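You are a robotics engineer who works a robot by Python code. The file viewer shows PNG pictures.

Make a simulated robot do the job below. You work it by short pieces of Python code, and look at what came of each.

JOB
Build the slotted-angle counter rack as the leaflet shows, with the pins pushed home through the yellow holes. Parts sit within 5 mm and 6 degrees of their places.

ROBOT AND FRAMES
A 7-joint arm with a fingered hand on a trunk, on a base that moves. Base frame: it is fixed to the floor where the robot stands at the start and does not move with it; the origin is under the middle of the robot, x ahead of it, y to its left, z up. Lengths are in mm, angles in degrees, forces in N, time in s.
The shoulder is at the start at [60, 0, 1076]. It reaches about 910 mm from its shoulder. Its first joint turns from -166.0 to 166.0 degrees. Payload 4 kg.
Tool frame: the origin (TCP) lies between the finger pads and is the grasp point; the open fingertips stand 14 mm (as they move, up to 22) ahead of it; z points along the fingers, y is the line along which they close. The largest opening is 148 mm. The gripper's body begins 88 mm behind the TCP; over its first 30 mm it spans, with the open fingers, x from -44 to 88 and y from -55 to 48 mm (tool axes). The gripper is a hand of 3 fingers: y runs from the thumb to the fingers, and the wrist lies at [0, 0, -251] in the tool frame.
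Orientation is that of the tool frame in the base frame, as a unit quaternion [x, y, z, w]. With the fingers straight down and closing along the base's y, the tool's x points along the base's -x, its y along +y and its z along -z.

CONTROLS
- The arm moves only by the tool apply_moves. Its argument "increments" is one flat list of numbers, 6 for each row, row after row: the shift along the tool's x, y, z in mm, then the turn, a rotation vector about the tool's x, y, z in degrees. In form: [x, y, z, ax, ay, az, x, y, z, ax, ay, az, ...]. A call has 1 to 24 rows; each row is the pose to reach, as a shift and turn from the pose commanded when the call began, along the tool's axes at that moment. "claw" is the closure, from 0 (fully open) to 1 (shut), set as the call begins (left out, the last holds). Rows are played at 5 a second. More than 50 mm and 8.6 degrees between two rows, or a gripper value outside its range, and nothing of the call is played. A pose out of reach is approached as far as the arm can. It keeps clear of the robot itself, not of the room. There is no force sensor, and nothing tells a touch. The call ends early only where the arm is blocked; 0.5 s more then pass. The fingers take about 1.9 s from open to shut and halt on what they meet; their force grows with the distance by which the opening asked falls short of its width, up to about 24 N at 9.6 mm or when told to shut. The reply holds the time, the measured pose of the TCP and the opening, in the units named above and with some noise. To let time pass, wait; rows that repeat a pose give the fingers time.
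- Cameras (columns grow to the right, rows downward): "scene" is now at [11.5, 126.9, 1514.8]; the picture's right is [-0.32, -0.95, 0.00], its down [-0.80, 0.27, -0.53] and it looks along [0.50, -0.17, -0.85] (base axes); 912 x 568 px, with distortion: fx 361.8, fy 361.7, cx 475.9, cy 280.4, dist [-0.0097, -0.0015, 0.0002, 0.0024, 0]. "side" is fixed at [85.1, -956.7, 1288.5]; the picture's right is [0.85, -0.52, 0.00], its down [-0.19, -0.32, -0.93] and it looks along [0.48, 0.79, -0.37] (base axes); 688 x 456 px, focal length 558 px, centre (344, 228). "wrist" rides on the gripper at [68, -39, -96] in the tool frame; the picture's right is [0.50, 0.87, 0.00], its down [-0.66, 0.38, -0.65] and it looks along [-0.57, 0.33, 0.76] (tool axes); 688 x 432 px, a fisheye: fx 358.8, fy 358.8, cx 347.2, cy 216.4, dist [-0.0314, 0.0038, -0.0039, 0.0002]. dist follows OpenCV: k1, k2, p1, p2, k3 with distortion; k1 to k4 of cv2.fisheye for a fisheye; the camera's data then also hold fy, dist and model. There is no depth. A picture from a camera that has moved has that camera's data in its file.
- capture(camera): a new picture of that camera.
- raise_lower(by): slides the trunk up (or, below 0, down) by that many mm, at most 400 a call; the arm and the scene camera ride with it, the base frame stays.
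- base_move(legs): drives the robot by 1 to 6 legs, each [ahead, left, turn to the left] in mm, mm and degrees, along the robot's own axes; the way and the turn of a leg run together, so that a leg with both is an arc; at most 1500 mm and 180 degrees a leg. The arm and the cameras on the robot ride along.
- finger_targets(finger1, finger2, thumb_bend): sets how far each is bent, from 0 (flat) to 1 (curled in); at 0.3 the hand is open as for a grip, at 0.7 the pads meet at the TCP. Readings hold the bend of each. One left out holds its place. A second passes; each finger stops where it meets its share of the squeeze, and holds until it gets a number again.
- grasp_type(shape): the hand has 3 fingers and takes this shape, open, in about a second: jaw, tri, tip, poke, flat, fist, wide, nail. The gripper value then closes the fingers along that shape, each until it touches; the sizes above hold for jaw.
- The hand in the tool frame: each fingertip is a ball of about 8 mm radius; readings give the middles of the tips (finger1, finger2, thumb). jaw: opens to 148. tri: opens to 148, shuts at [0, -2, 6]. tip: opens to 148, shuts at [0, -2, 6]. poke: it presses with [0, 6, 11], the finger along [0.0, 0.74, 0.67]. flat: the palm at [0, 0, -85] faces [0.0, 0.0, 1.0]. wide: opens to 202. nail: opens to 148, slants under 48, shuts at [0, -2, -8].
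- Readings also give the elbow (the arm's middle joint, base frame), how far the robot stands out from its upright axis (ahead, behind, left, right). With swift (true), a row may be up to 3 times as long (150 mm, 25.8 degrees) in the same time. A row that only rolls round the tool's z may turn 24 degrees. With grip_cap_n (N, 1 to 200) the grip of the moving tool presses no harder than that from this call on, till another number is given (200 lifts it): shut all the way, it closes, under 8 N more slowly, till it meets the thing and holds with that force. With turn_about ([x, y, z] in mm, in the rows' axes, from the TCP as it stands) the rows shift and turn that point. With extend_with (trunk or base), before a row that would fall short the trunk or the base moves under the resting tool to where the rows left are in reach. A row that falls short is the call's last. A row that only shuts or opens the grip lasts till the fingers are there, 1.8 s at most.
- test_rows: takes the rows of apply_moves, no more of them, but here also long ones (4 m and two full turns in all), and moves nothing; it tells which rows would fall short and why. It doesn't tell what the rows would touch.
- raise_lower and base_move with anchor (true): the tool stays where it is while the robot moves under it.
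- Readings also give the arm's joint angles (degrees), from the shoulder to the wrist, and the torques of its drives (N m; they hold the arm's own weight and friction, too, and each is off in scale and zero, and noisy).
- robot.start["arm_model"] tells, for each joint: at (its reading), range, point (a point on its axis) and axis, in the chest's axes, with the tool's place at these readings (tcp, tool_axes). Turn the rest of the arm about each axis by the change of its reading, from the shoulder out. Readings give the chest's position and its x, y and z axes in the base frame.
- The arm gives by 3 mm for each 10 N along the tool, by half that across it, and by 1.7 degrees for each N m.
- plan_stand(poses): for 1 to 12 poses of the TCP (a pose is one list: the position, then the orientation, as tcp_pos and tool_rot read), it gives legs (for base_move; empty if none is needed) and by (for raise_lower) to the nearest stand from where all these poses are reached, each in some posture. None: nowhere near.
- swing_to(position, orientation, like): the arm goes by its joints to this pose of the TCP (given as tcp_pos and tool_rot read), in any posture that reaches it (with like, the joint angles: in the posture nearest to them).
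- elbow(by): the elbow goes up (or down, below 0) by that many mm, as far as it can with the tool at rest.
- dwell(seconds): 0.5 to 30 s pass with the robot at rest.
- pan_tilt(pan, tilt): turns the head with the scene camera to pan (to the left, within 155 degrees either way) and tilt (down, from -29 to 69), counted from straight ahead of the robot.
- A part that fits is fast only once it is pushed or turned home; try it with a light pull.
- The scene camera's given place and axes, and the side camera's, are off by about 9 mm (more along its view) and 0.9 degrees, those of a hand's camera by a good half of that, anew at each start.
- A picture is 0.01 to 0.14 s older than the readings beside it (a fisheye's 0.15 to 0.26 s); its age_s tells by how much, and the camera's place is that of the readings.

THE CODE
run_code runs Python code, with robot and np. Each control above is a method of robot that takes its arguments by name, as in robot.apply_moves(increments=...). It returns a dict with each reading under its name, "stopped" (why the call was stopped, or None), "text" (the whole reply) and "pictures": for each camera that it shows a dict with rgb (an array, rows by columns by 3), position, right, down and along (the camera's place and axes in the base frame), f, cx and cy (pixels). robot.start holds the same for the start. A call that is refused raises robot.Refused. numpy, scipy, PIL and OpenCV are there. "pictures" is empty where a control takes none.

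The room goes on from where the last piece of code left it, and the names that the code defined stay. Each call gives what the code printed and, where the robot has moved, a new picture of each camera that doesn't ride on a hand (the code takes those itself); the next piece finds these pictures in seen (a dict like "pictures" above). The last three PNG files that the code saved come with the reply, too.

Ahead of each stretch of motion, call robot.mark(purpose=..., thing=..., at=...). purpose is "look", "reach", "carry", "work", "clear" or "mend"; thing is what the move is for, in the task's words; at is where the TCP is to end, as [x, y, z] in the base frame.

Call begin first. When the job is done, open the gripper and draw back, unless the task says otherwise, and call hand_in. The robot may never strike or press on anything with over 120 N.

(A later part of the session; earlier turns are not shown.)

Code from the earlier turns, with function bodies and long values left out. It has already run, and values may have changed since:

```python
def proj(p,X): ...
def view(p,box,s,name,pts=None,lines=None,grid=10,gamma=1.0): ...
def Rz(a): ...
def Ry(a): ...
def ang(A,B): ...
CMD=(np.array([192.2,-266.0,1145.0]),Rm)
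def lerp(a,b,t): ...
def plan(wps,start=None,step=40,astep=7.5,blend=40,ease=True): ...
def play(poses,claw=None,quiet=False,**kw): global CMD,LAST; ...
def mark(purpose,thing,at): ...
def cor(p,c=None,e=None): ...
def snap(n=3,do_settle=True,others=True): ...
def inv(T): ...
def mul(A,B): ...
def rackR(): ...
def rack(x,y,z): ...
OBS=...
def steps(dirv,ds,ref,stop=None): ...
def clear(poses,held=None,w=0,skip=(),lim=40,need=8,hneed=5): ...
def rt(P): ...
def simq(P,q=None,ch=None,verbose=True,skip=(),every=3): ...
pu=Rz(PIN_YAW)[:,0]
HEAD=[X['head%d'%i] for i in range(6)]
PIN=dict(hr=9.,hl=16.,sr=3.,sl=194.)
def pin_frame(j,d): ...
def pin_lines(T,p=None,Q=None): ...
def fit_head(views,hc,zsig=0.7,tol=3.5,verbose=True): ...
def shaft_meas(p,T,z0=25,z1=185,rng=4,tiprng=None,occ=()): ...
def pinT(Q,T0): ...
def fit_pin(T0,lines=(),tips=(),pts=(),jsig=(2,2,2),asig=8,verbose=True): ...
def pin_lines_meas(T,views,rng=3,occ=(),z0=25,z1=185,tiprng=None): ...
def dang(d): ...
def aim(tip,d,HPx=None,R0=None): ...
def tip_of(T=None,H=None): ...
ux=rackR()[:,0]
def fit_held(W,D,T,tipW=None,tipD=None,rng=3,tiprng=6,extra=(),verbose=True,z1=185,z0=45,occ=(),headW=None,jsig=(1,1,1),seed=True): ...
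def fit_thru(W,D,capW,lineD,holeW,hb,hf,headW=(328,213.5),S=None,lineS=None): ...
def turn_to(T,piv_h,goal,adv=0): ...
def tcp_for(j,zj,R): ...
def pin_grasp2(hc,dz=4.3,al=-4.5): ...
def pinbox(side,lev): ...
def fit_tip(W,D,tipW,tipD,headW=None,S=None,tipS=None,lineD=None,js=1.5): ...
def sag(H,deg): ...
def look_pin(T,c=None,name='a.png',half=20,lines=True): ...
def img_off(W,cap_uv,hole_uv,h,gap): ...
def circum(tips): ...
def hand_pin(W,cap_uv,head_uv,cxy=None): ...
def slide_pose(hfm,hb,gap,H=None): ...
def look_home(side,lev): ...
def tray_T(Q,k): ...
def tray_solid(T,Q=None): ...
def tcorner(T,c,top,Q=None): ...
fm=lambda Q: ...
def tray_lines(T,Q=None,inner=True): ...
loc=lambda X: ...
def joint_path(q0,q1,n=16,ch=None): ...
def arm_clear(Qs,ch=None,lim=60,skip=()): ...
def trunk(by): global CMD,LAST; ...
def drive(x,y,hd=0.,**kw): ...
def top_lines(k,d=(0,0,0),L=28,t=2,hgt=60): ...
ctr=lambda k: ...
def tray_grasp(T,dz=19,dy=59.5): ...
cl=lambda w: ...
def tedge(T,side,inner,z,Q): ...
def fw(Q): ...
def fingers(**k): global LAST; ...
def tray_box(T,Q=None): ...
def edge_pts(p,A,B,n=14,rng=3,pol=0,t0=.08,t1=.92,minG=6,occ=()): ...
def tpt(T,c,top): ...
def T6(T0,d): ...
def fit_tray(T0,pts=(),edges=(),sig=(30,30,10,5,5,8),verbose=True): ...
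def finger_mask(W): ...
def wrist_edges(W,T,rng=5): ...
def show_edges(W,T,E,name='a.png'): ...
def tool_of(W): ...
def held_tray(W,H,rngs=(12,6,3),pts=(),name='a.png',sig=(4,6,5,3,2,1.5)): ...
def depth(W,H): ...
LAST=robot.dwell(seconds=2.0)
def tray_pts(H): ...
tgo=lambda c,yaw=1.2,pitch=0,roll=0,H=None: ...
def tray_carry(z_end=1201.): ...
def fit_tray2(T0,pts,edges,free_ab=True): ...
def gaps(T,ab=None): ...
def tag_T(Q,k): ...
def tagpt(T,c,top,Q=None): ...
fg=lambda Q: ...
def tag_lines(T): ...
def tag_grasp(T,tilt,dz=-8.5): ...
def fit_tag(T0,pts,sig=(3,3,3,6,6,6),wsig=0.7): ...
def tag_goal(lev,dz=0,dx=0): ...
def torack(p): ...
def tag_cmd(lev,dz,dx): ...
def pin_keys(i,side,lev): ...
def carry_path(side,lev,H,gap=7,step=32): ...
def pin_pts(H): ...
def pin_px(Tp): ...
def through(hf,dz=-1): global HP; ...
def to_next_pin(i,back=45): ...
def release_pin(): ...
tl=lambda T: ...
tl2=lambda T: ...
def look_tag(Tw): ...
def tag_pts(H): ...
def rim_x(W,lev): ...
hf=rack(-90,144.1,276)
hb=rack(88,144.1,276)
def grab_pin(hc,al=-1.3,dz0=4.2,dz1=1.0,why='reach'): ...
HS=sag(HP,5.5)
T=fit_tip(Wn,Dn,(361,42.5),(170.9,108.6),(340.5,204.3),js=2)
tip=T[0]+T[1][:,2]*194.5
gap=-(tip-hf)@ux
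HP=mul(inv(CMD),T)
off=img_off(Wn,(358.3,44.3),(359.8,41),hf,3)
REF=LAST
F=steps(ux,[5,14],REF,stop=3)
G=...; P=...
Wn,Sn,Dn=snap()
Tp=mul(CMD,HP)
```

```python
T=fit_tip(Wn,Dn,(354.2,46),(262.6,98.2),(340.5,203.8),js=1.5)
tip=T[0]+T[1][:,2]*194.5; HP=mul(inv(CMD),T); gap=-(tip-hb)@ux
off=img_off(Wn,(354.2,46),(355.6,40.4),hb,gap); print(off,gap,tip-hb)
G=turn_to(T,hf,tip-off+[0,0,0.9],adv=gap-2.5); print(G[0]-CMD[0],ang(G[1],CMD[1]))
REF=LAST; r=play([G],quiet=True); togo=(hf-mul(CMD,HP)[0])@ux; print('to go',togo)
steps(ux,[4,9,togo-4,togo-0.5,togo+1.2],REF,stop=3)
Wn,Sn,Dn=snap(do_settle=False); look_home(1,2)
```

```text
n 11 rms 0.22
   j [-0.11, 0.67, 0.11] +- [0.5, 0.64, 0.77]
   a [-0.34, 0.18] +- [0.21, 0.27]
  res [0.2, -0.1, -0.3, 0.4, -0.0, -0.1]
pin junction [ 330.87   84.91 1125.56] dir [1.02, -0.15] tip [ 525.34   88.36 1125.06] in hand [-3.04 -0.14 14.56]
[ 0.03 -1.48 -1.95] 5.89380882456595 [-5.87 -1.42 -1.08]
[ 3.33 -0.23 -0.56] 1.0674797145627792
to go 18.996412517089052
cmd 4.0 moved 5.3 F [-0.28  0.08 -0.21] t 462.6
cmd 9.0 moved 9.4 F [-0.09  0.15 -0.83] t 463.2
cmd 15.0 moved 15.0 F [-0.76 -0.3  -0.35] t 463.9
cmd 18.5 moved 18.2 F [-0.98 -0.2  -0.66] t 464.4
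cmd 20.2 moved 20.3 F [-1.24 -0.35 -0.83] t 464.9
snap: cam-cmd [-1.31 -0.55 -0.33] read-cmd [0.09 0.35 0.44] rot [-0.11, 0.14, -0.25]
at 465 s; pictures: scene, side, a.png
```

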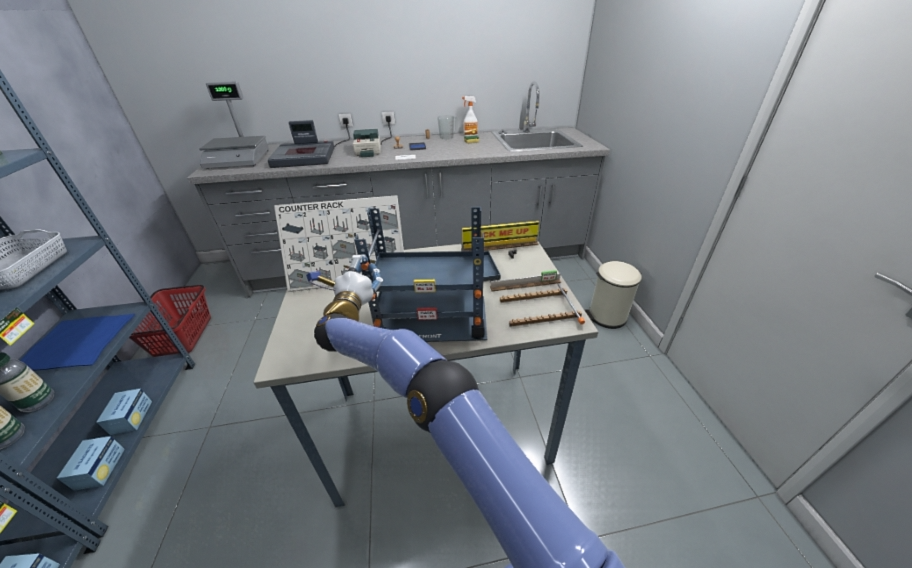

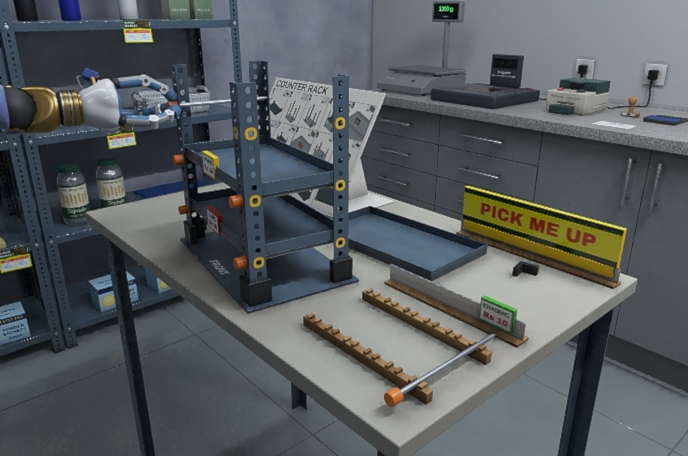

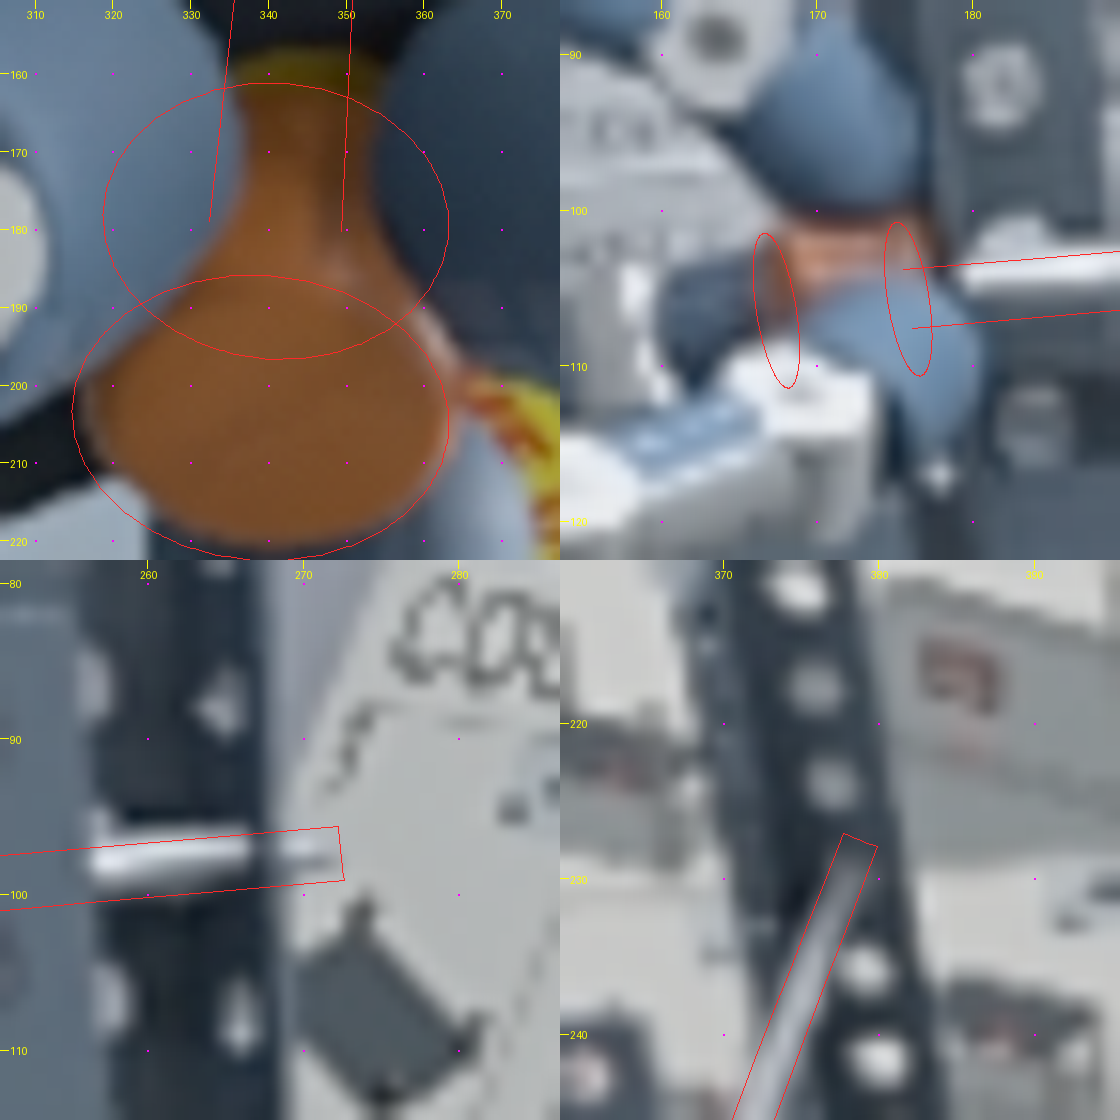

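```python
OBS['pin2L']=(rack(-1,144.1,275),rackR(),np.array([105.,9,9]))
g=pin_grasp2(HEAD[5]+[1.8,0.8,0],4.3,-2.2); hov=(g[0]-g[1][:,2]*32,g[1])
p0,R0=CMD; A=(p0-ux*45,R0); B=(hov[0]-hov[1][:,2]*45+[0,0,12],hov[1]); M=lerp(A,B,0.5); M=(M[0]-ux*35,M[1])
P=plan([(*M,120),(*B,30),hov],start=A,step=44); clear(P,w=26,need=4); simq(P+[g],every=6)
mark('clear','pin',A[0]); A0,A=release_pin()
play([A0]+plan([A],start=A0,step=22,ease=False),quiet=True)
P=plan([(*M,120),(*B,30),hov],step=44)
mark('reach','pin',g[0]); r=play(P,claw=cl(22))
Wn,Sn,Dn=snap()
hc=fit_head([Wn,Dn],HEAD[5]+[1.5,0.5,0]); print(hc-HEAD[5])
Tp=pin_frame(hc+pu*PIN['hl']/2,pu); look_pin(Tp,c=hc,half=30)
view(cor(Dn),(160,80,280,125),10,'c.png',gamma=0.7,lines=pin_lines(pin_frame(hf+[0,0,-1],ux),cor(Dn)))
```

```text
18 rows; clearances {('pin2L', 'hand'): (29, 0.0, 15), ('table', 'hand'): (10, 17.0, 11), ('pins', 'hand'): (4, 17.0, 15)}
0 [-31  61  23  67  47 -59   8] err 0.0 elbow [-131. -171. 1285.]
6 [ -5  50  17 106  14 -60  42] err 0.0 elbow [-112. -306. 1340.]
12 [ 20  61   8  95 -29 -53  65] err 0.0 elbow [ -99. -446. 1282.]
18 [ 24  89   5  42 -61 -37 100] err 0.0 elbow [ -85. -477. 1124.]
forearm clearance {} max q4 108
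open 38.3 shift [ 0.03 -1.45 -4.14]
t 471.6 stopped None tcp [ 375.6 -536.4  885.1] err [ 1.64 -0.62  1.77] rot err [0.06 0.04 0.08] w 20.8 
  q [28.0, 81.7, 8.4, 57.0, -57.5, -40.3, 89.6] tq [-0.72, -21.3, 1.53, -5.85, 0.29, -0.89, -0.01] 
  tips [[15.6, 8.5, 6.2], [-15.6, 10.3, 5.3], [0.1, -18.6, 6.3]] elbow [-92.5, -496.8, 1166.0] chest [-452.5, -338.7, 1152.6]
snap: cam-cmd [ 0.73 -1.2   1.96] read-cmd [ 1.04 -0.82  1.77] rot [0.1, 0.01, -0.25]
n 60 rms 0.73
   c [411.55, -528.95, 868.46] +- [0.32, 0.15, 0.21]
[ 1.12  0.64 -0.73]
at 472 s; pictures: scene, side, a.png, c.png
```

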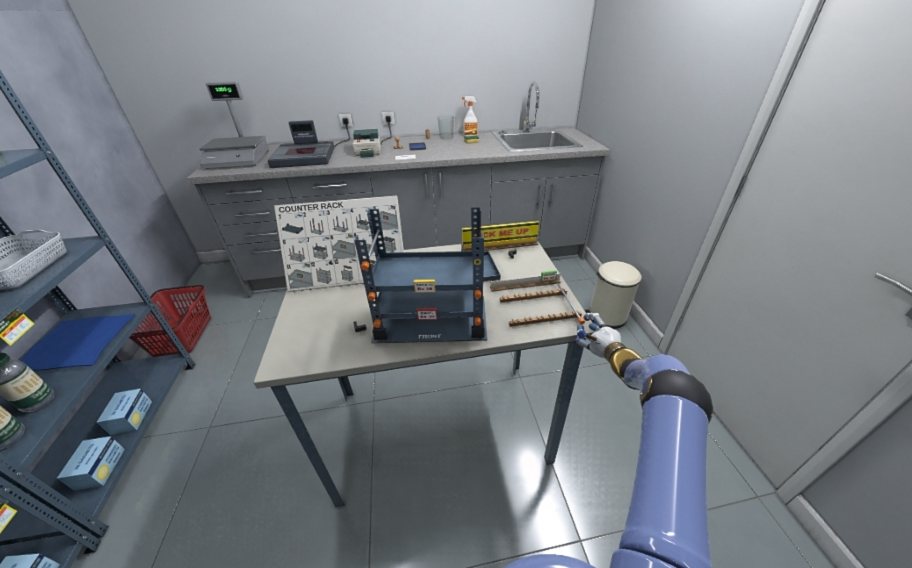

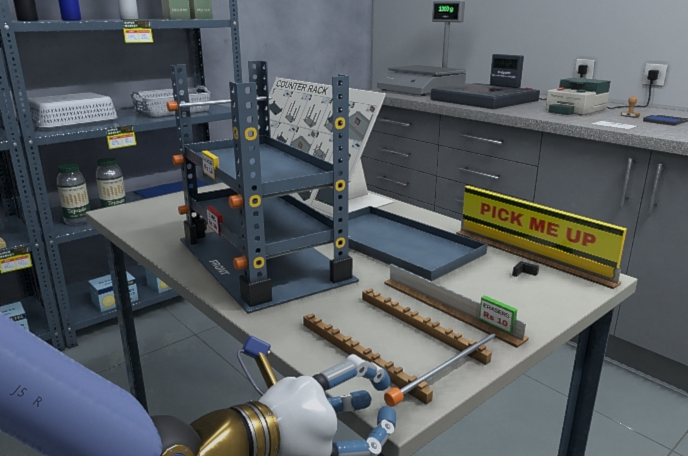

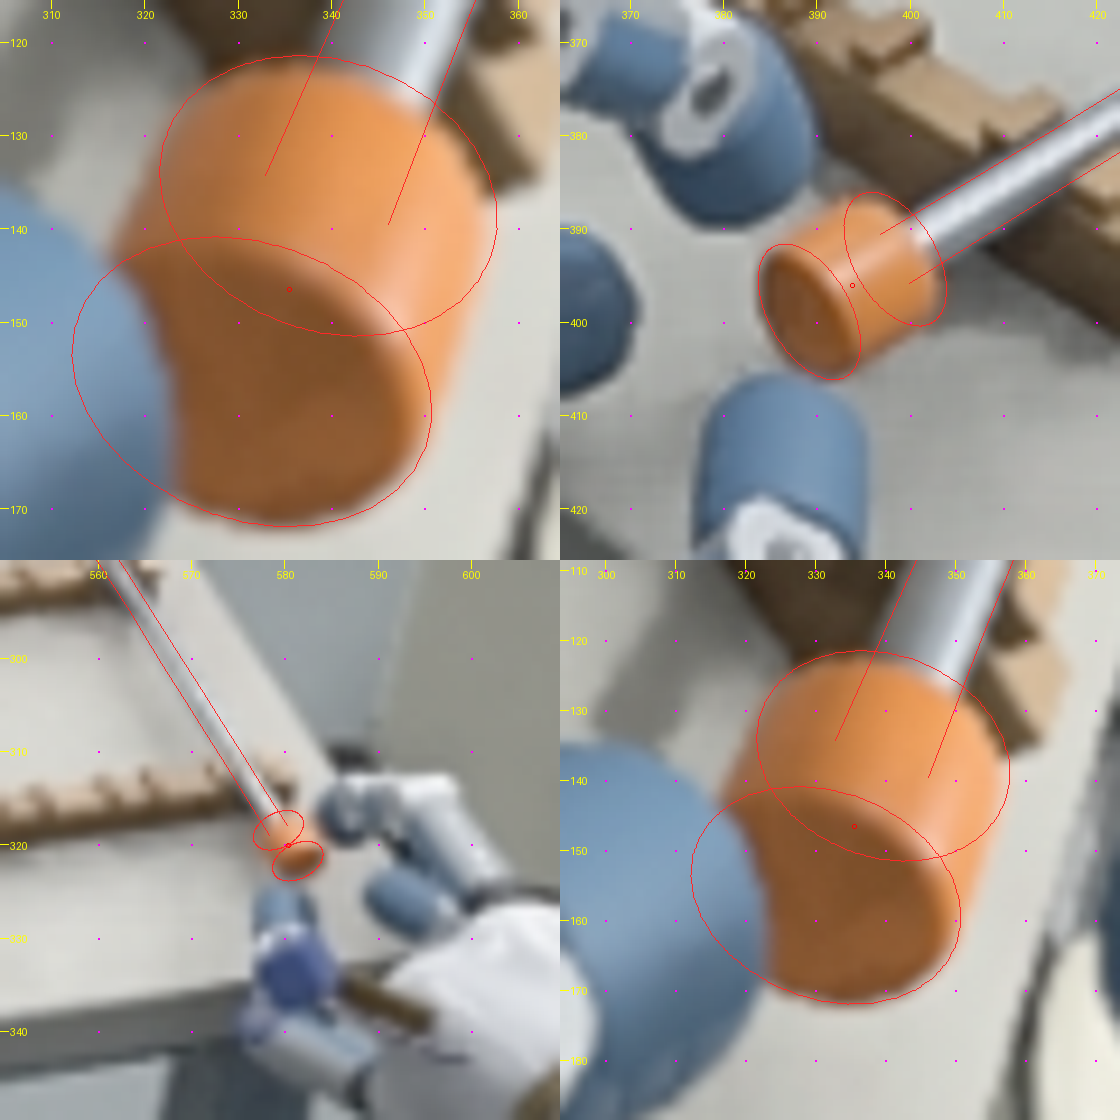

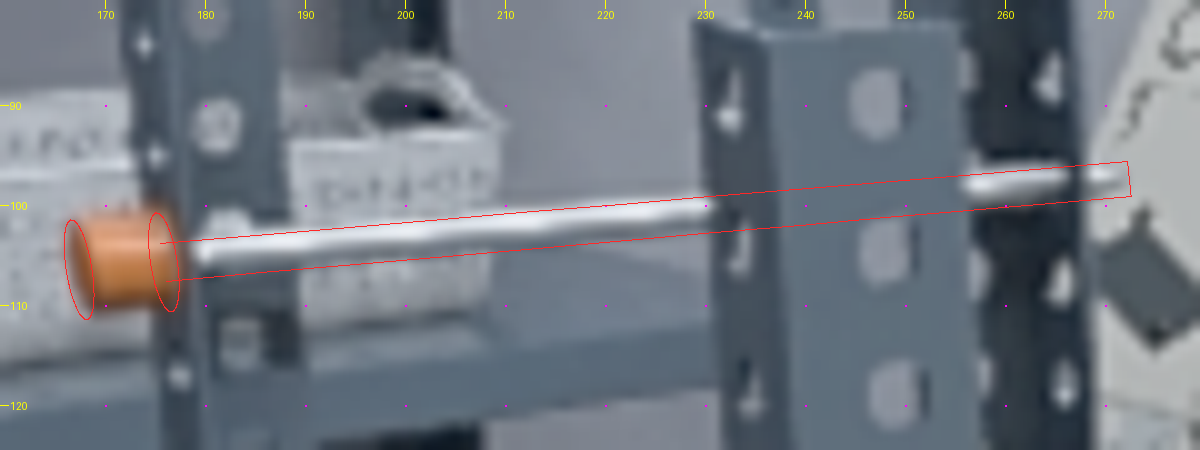

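```python
hf=rack(-90,-144.1,276); hb=rack(88,-144.1,276)
HP=grab_pin(hc,al=-1.6); cc,rr=circum(np.array(LAST['fingertips']))
assert np.linalg.norm(cc)<4.5 and LAST['gripper_width']>10
mark('carry','pin',hf-ux*215)
r=play(plan([(CMD[0]+[0,0,38],CMD[1])],step=12)); print(circum(np.array(LAST['fingertips'])))
Wn,Sn,Dn=snap(); Tp=mul(CMD,sag(HP,4)); look_pin(Tp); pin_px(Tp)
```

```text
err [1.62 1.38 0.38]
err [ 0.42 -0.92  0.58] [[14.8, 8.7, 5.9], [-14.3, 9.5, 6.2], [-0.4, -17.2, 6.8]]
t 474.7 stopped None tcp [ 404.  -532.1  870.5] err [-0.28 -1.82 -0.52] rot err [ 0.11 -0.02 -0.15] w 12.3 
  q [25.0, 89.3, 7.4, 41.6, -63.0, -36.1, 99.2] tq [-0.25, -20.88, 0.81, -6.71, 0.34, -0.7, 0.03] 
  tips [[12.2, 7.2, 5.0], [-12.6, 8.2, 6.2], [-0.2, -13.9, 5.7]] elbow [-85.4, -482.7, 1118.7] chest [-452.3, -338.6, 1152.6]
(array([-0.49,  0.47]), np.float64(14.368008305154886))
t 476.2 stopped None tcp [ 404.6 -531.9  907.5] err [ 0.32 -1.62 -1.52] rot err [ 0.12  0.05 -0.19] w 12.6 
  q [25.5, 82.6, 7.7, 48.9, -62.1, -35.9, 98.1] tq [-0.36, -22.28, 0.98, -6.9, 0.35, -0.93, 0.04] 
  tips [[12.2, 7.2, 5.0], [-11.1, 8.5, 5.7], [-0.8, -13.5, 5.8]] elbow [-87.8, -483.4, 1158.8] chest [-452.4, -338.7, 1152.6]
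(array([0.13, 0.35]), np.float64(13.878483701006363))
snap: cam-cmd [-0.25 -1.22 -0.24] read-cmd [ 0.42 -1.62 -1.02] rot [0.15, -0.01, -0.23]
capW [[384.33  31.62]] tipD [[496.19 319.38]] headW [[341.48 197.37]] holeW [[ 382.28 -292.4 ]] holeD [[235.51 132.88]]
at 477 s; pictures: scene, side, a.png
```

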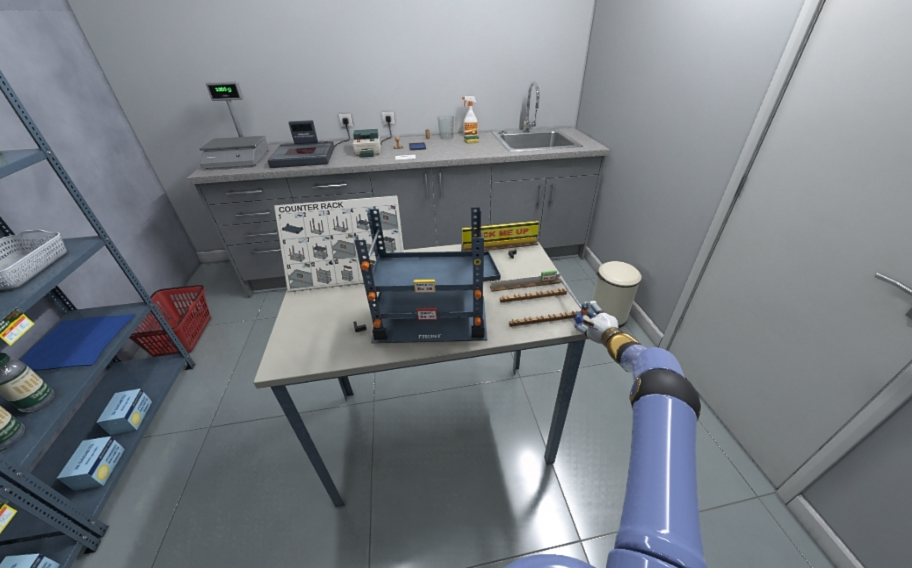

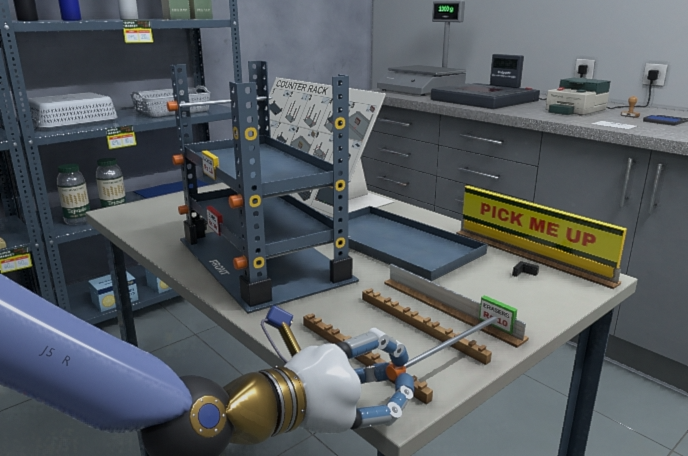

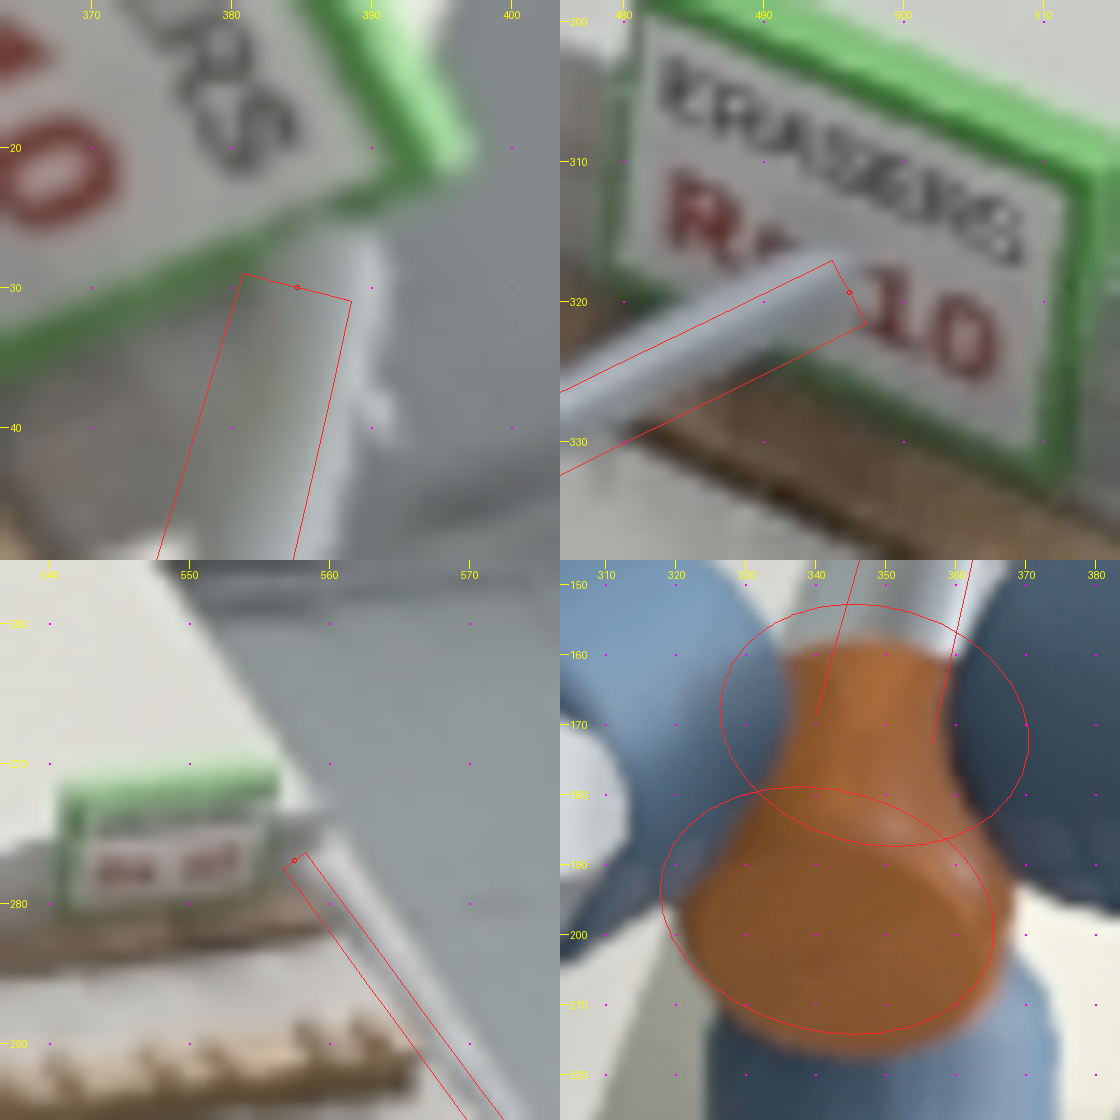

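```python
T=fit_tip(Wn,Dn,(387,28.5),(496.5,317.3),(343.8,202),js=2.5); HP=mul(inv(CMD),T); HS=sag(HP,5.5)
W0=(CMD[0]+[-12,3,42],CMD[1]); W1=aim([425,-350,1035],Rz(7)@[1,0,0],HS); W2=aim([334,-262,1095],Rz(3)@[1,0,0],HS); W4=aim(hf-ux*27+[0,0,-3],ux,HS); G=aim(hf-ux*8,ux,HS)
P=plan([(*W0,35),(*W1,60),(*W2,35),(*W4,16),G],step=36)
clear(P[1:],held=pin_pts(HS),w=16,hneed=4); Qs=simq(P+[aim(hf+ux*196,ux,HS)],every=3); rt(P)
```

```text
n 11 rms 0.52
   j [-1.18, 2.57, 0.69] +- [0.84, 0.86, 1.04]
   a [-2.95, -1.03] +- [0.22, 0.33]
  res [-0.0, 1.0, -0.6, -0.5, 0.0, -0.2]
pin junction [ 420.32 -529.97  905.29] dir [11.38, -2.95] tip [ 610.74 -491.64  895.27] in hand [-0.85  2.48 16.26]
16 rows; clearances {('postFR', 'held'): (8, 15.0)}
0 [ 26  79   8  53 -61 -36  96] err 0.0 elbow [ -88. -485. 1180.]
3 [ 27  62  11  86 -40 -46  73] err 0.0 elbow [-112. -478. 1281.]
6 [ 24  50  13 111 -26 -59  60] err 0.0 elbow [-133. -451. 1340.]
9 [ 20  41  16 129 -12 -70  52] err 0.0 elbow [-158. -415. 1385.]
12 [ 12  30  24 142   8 -75  47] err 0.0 elbow [-194. -366. 1426.]
15 [  2  26  31 138  28 -72  39] err 0.0 elbow [-215. -327. 1441.]
17 [  1  47  25  93  23 -48  27] err 0.0 elbow [-124. -331. 1359.]
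forearm clearance {} max q4 143
every row is in reach
at 477 s; pictures: scene, side
```

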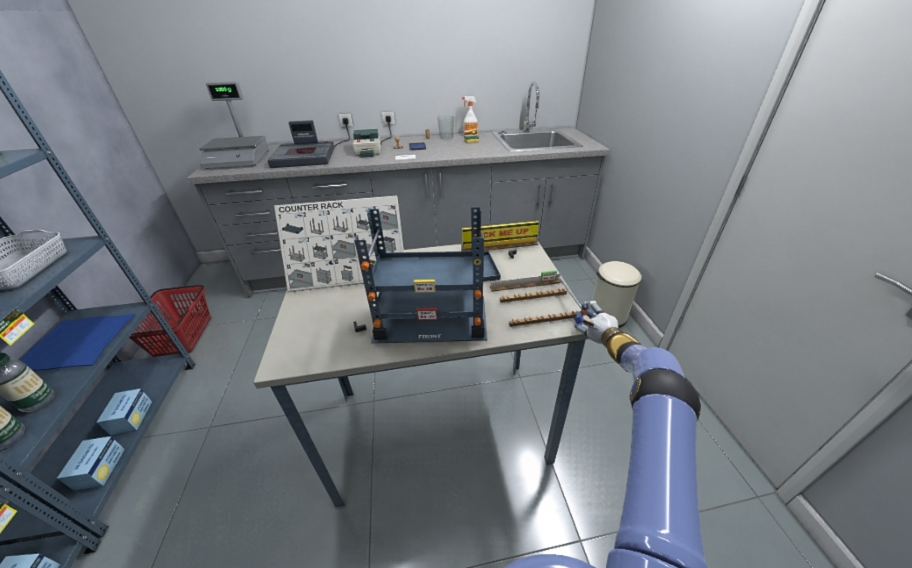

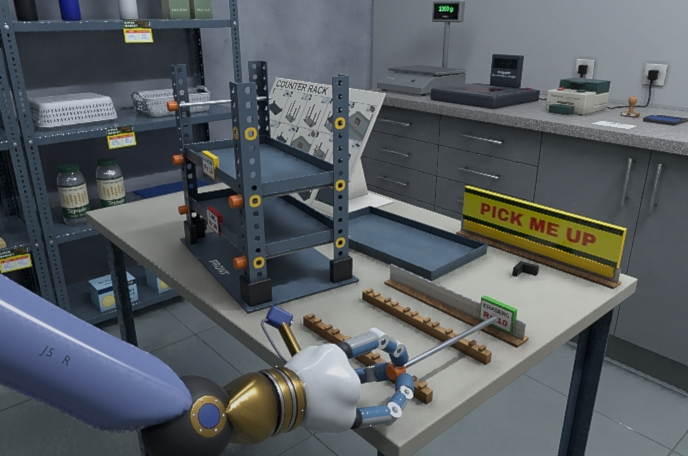

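```python
mark('carry','pin',P[-1][0]); r=play(P); HP=HS; print(circum(np.array(LAST['fingertips'])))
Wn,Sn,Dn=snap(); Tp=mul(CMD,HP); look_pin(Tp,half=24); pin_px(Tp)
```

```text
t 480.6 stopped None tcp [ 140.5 -203.8 1128.7] err [-0.07  0.02  0.42] rot err [-0.17  0.26  0.18] w 12.6 
  q [-0.2, 25.7, 28.3, 136.3, 27.8, -69.8, 39.8] tq [-0.05, -10.67, 0.87, -4.64, -0.49, -1.06, 0.07] 
  tips [[13.0, 5.8, 5.2], [-9.4, 7.5, 4.7], [-0.1, -14.2, 6.0]] elbow [-217.0, -322.1, 1440.2] chest [-452.6, -338.6, 1152.3]
(array([ 1.24, -0.78]), np.float64(13.481663036412037))
snap: cam-cmd [-0.7  -1.22  0.1 ] read-cmd [ 0.03 -0.08  0.32] rot [-0.12, 0.27, 0.08]
capW [[368.27  39.09]] tipD [[230.2 133.5]] headW [[344.99 202.02]] holeW [[368.85  35.08]] holeD [[235.51 132.88]]
at 481 s; pictures: scene, side, a.png
```

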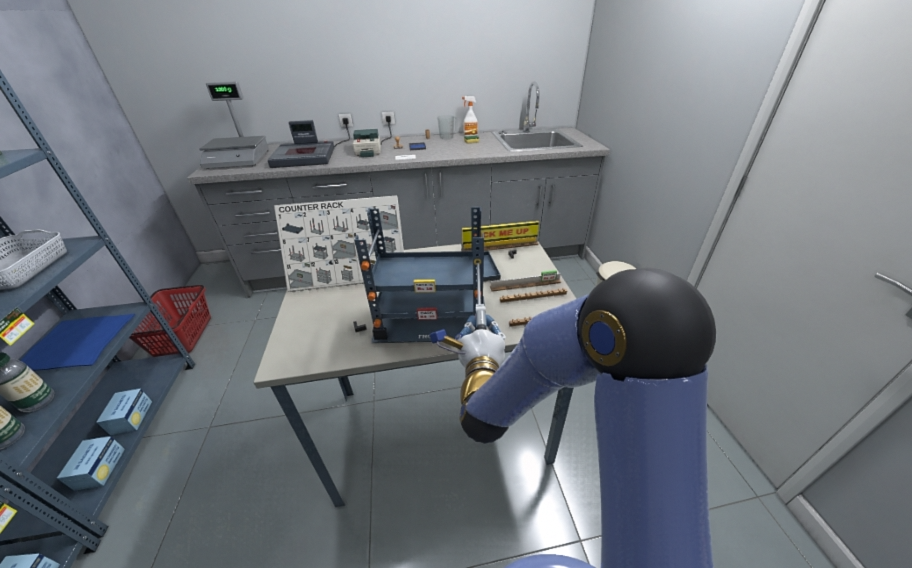

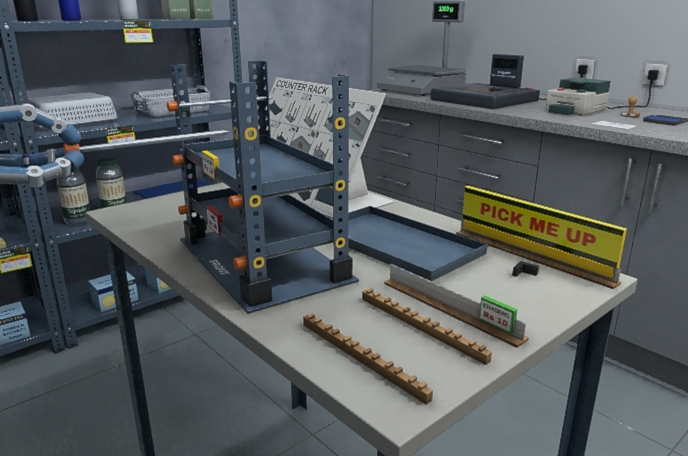

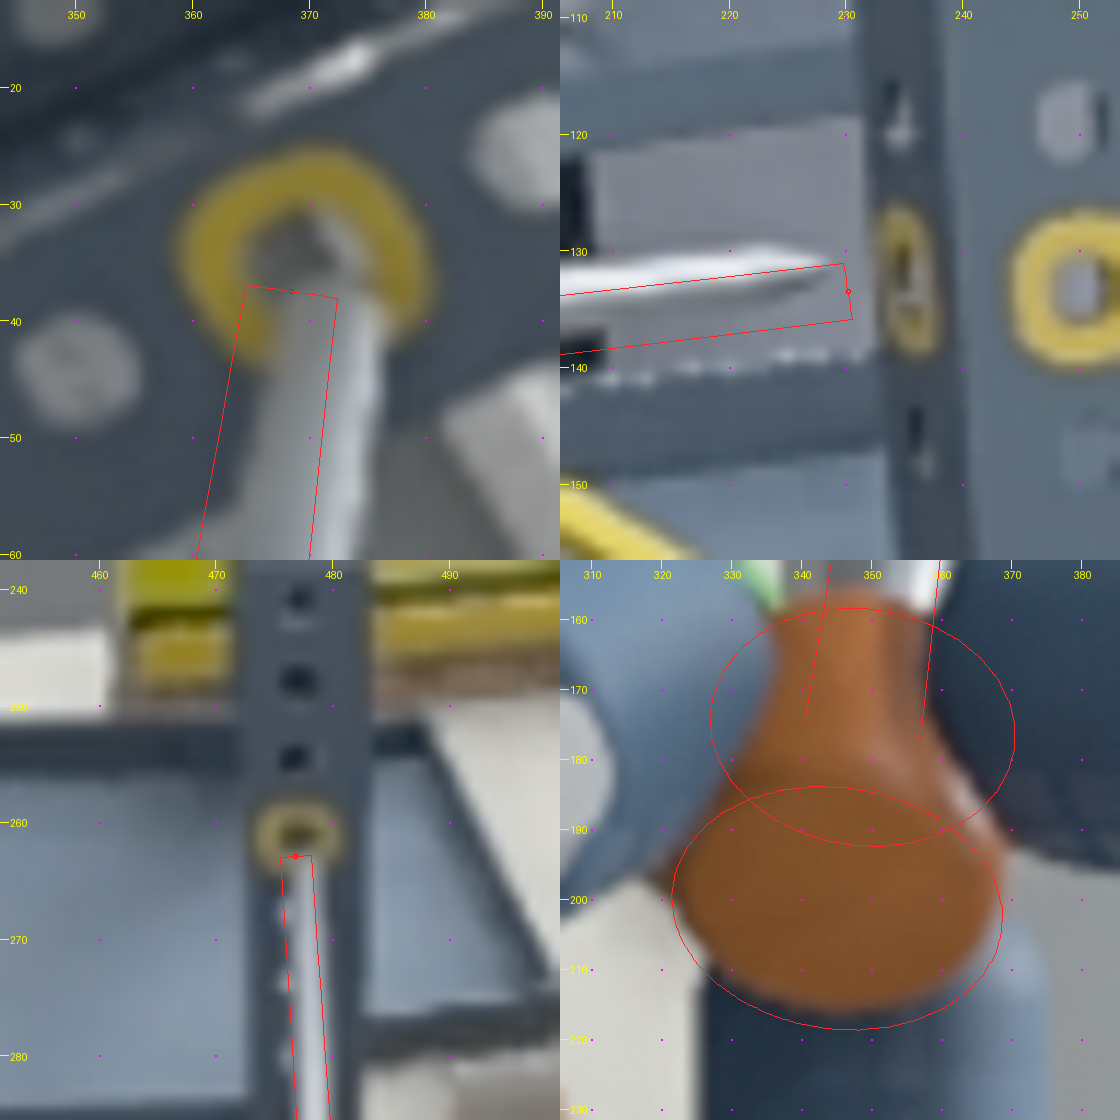

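```python
T=fit_tip(Wn,Dn,(372,39.6),(229.3,131.4),(344.7,199.3),js=2)
tip=T[0]+T[1][:,2]*194.5; gap=-(tip-hf)@ux
off=img_off(Wn,(372,39.6),(369.7,35),hf,gap); print('img off',off,'abs off',tip-hf,gap)
HP=mul(inv(CMD),T)
G=aim(tip-off+ux*(gap-2.8)+[0,0,1.8],Ry(0.3)@ux); print(G[0]-CMD[0]); r=play([lerp(CMD,G,.5),G])
Wn,Sn,Dn=snap(); Tp=mul(CMD,HP); look_pin(Tp,half=18,lines=False); pin_px(Tp)
```

```text
n 11 rms 0.46
   j [1.34, -1.79, -1.22] +- [0.51, 0.61, 0.68]
   a [0.53, 0.95] +- [0.2, 0.28]
  res [0.2, -0.4, 0.5, 0.4, -0.0, 0.3]
pin junction [ 155.57 -204.57 1127.49] dir [0.25, 0.53] tip [ 350.06 -203.73 1129.29] in hand [ 0.4   1.16 15.  ]
img off [ 0.03 -1.28  2.11] abs off [-9.22 -1.64  3.14] 9.25092740673112
[ 6.46 -2.06  2.72]
t 481.9 stopped None tcp [ 145.9 -206.6 1130.4] err [-1.13 -0.72 -0.6 ] rot err [-0.16 -0.01 -0.25] w 12.9 
  q [0.7, 25.0, 28.0, 135.5, 26.7, -67.4, 39.8] tq [-0.26, -11.63, 1.04, -4.68, -0.4, -1.07, 0.05] 
  tips [[13.0, 5.8, 5.2], [-10.8, 6.5, 5.0], [-0.1, -14.2, 6.0]] elbow [-220.1, -326.3, 1445.0] chest [-452.4, -338.5, 1152.3]
snap: cam-cmd [-0.25 -1.77  1.54] read-cmd [-0.13 -0.22  0.1 ] rot [-0.22, 0.04, -0.32]
capW [[370.62  38.58]] tipD [[233.56 131.14]] headW [[343.7  199.62]] holeW [[368.1   37.39]] holeD [[235.51 132.88]]
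at 482 s; pictures: scene, side, a.png
```

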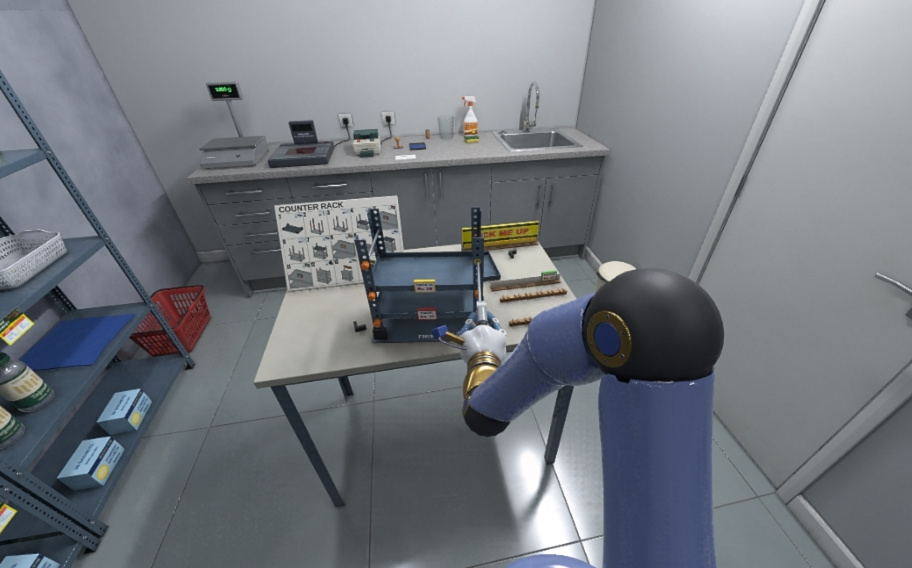

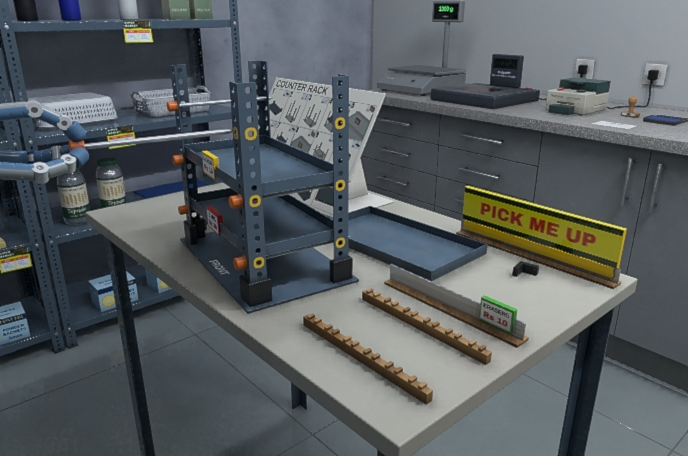

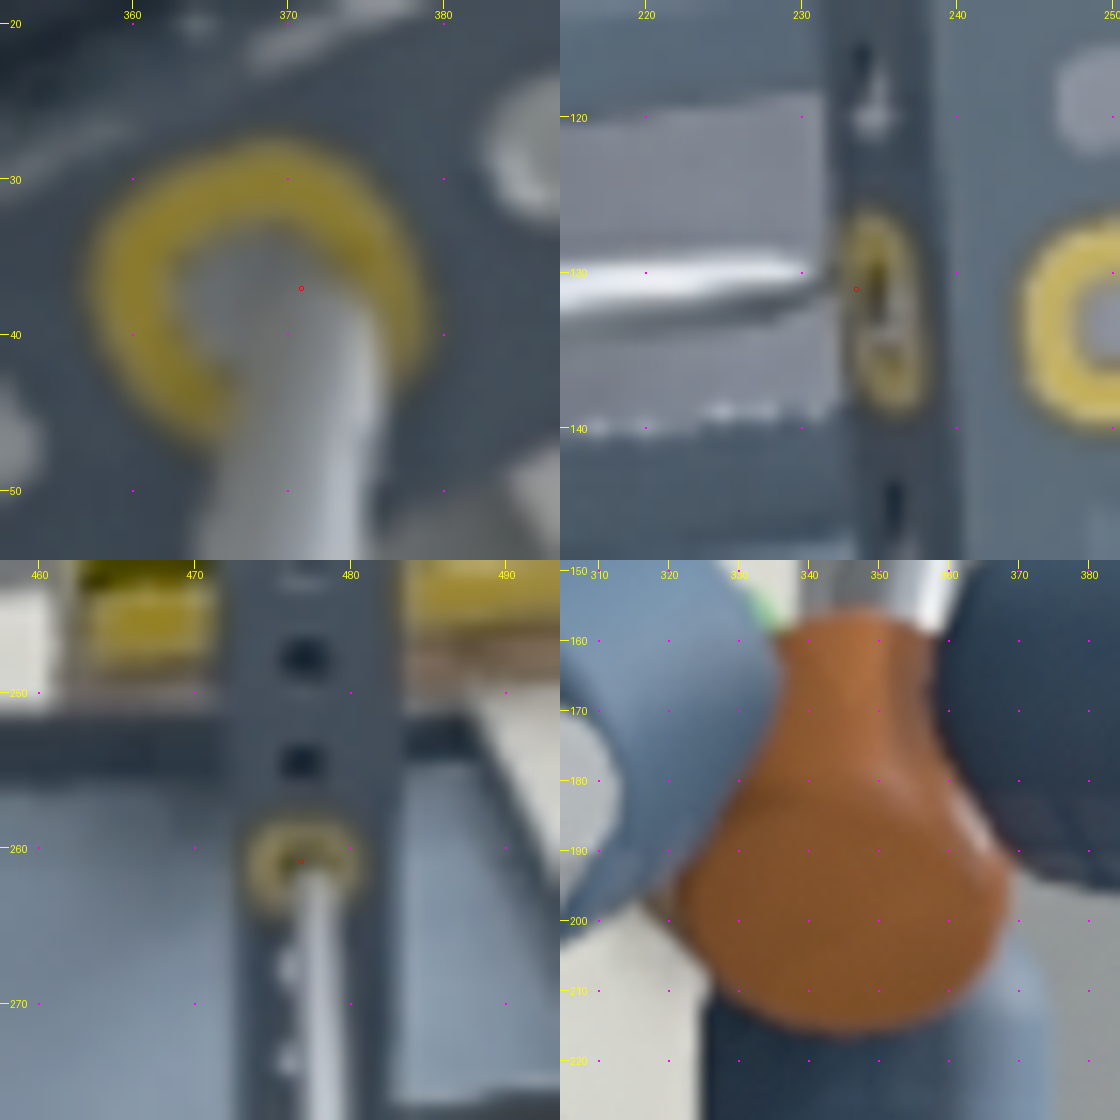

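```python
off=img_off(Wn,(371.8,39.8),(368.2,37.5),hf,3.8); print(off)
mark('work','pin',CMD[0]+ux*197); REF=LAST
play([(CMD[0]-off+[0,0,0.3]+ux*1.5,CMD[1])],quiet=True)
F=steps(ux,[4,8,17],REF,stop=3)
if -(F@ux)<3:
    through(hf,-0.3)
    G=slide_pose(hf+[0,0,1.0],hb+[0,0,0.5],6); print(G[0]-CMD[0],ang(G[1],CMD[1]))
    P=plan([G],step=22); r=play(P)
Wn,Sn,Dn=snap(); Tp=mul(CMD,HP); look_pin(Tp,c=hb,half=18,lines=False); pin_px(Tp); print('hbW',proj(cor(Wn),hb),'hbD',proj(cor(Dn),hb))
view(cor(Dn),(250,110,345,145),12,'c.png',gamma=0.7,lines=pin_lines(pin_frame(hf,ux),cor(Dn)))
```

```text
[ 0.03 -1.23  3.36]
cmd 4.0 moved 3.5 F [-0.83 -0.26  0.13] t 483.4
cmd 8.0 moved 7.5 F [-1.13 -0.19 -0.07] t 484.1
cmd 17.0 moved 16.7 F [-0.55 -0.16  0.03] t 484.8
dir [0.86, -0.35] j [ 180.5  -204.76 1126.93]
[156.28   2.11  -0.92] 0.5378811870012901
t 487.1 stopped None tcp [ 322.  -203.  1127.2] err [ 0.23 -0.85  0.18] rot err [-0.22 -0.05 -0.39] w 12.9 
  q [0.3, 43.0, 22.4, 99.4, 21.3, -49.1, 31.9] tq [0.2, -17.16, 1.94, -6.58, -0.52, -1.02, 0.02] 
  tips [[13.0, 5.8, 5.2], [-10.8, 6.5, 5.0], [-0.1, -14.2, 6.0]] elbow [-138.2, -331.4, 1374.6] chest [-452.4, -338.5, 1152.3]
snap: cam-cmd [ 0.64 -2.17  0.4 ] read-cmd [ 0.53 -0.85  0.38] rot [-0.24, 0.04, -0.26]
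capW [[371.23  39.65]] tipD [[338.24 120.72]] headW [[343.62 199.46]] holeW [[353.26 143.03]] holeD [[235.51 132.88]]
hbW [[371.61  36.45]] hbD [[341.46 120.46]]
at 488 s; pictures: scene, side, a.png, c.png
```

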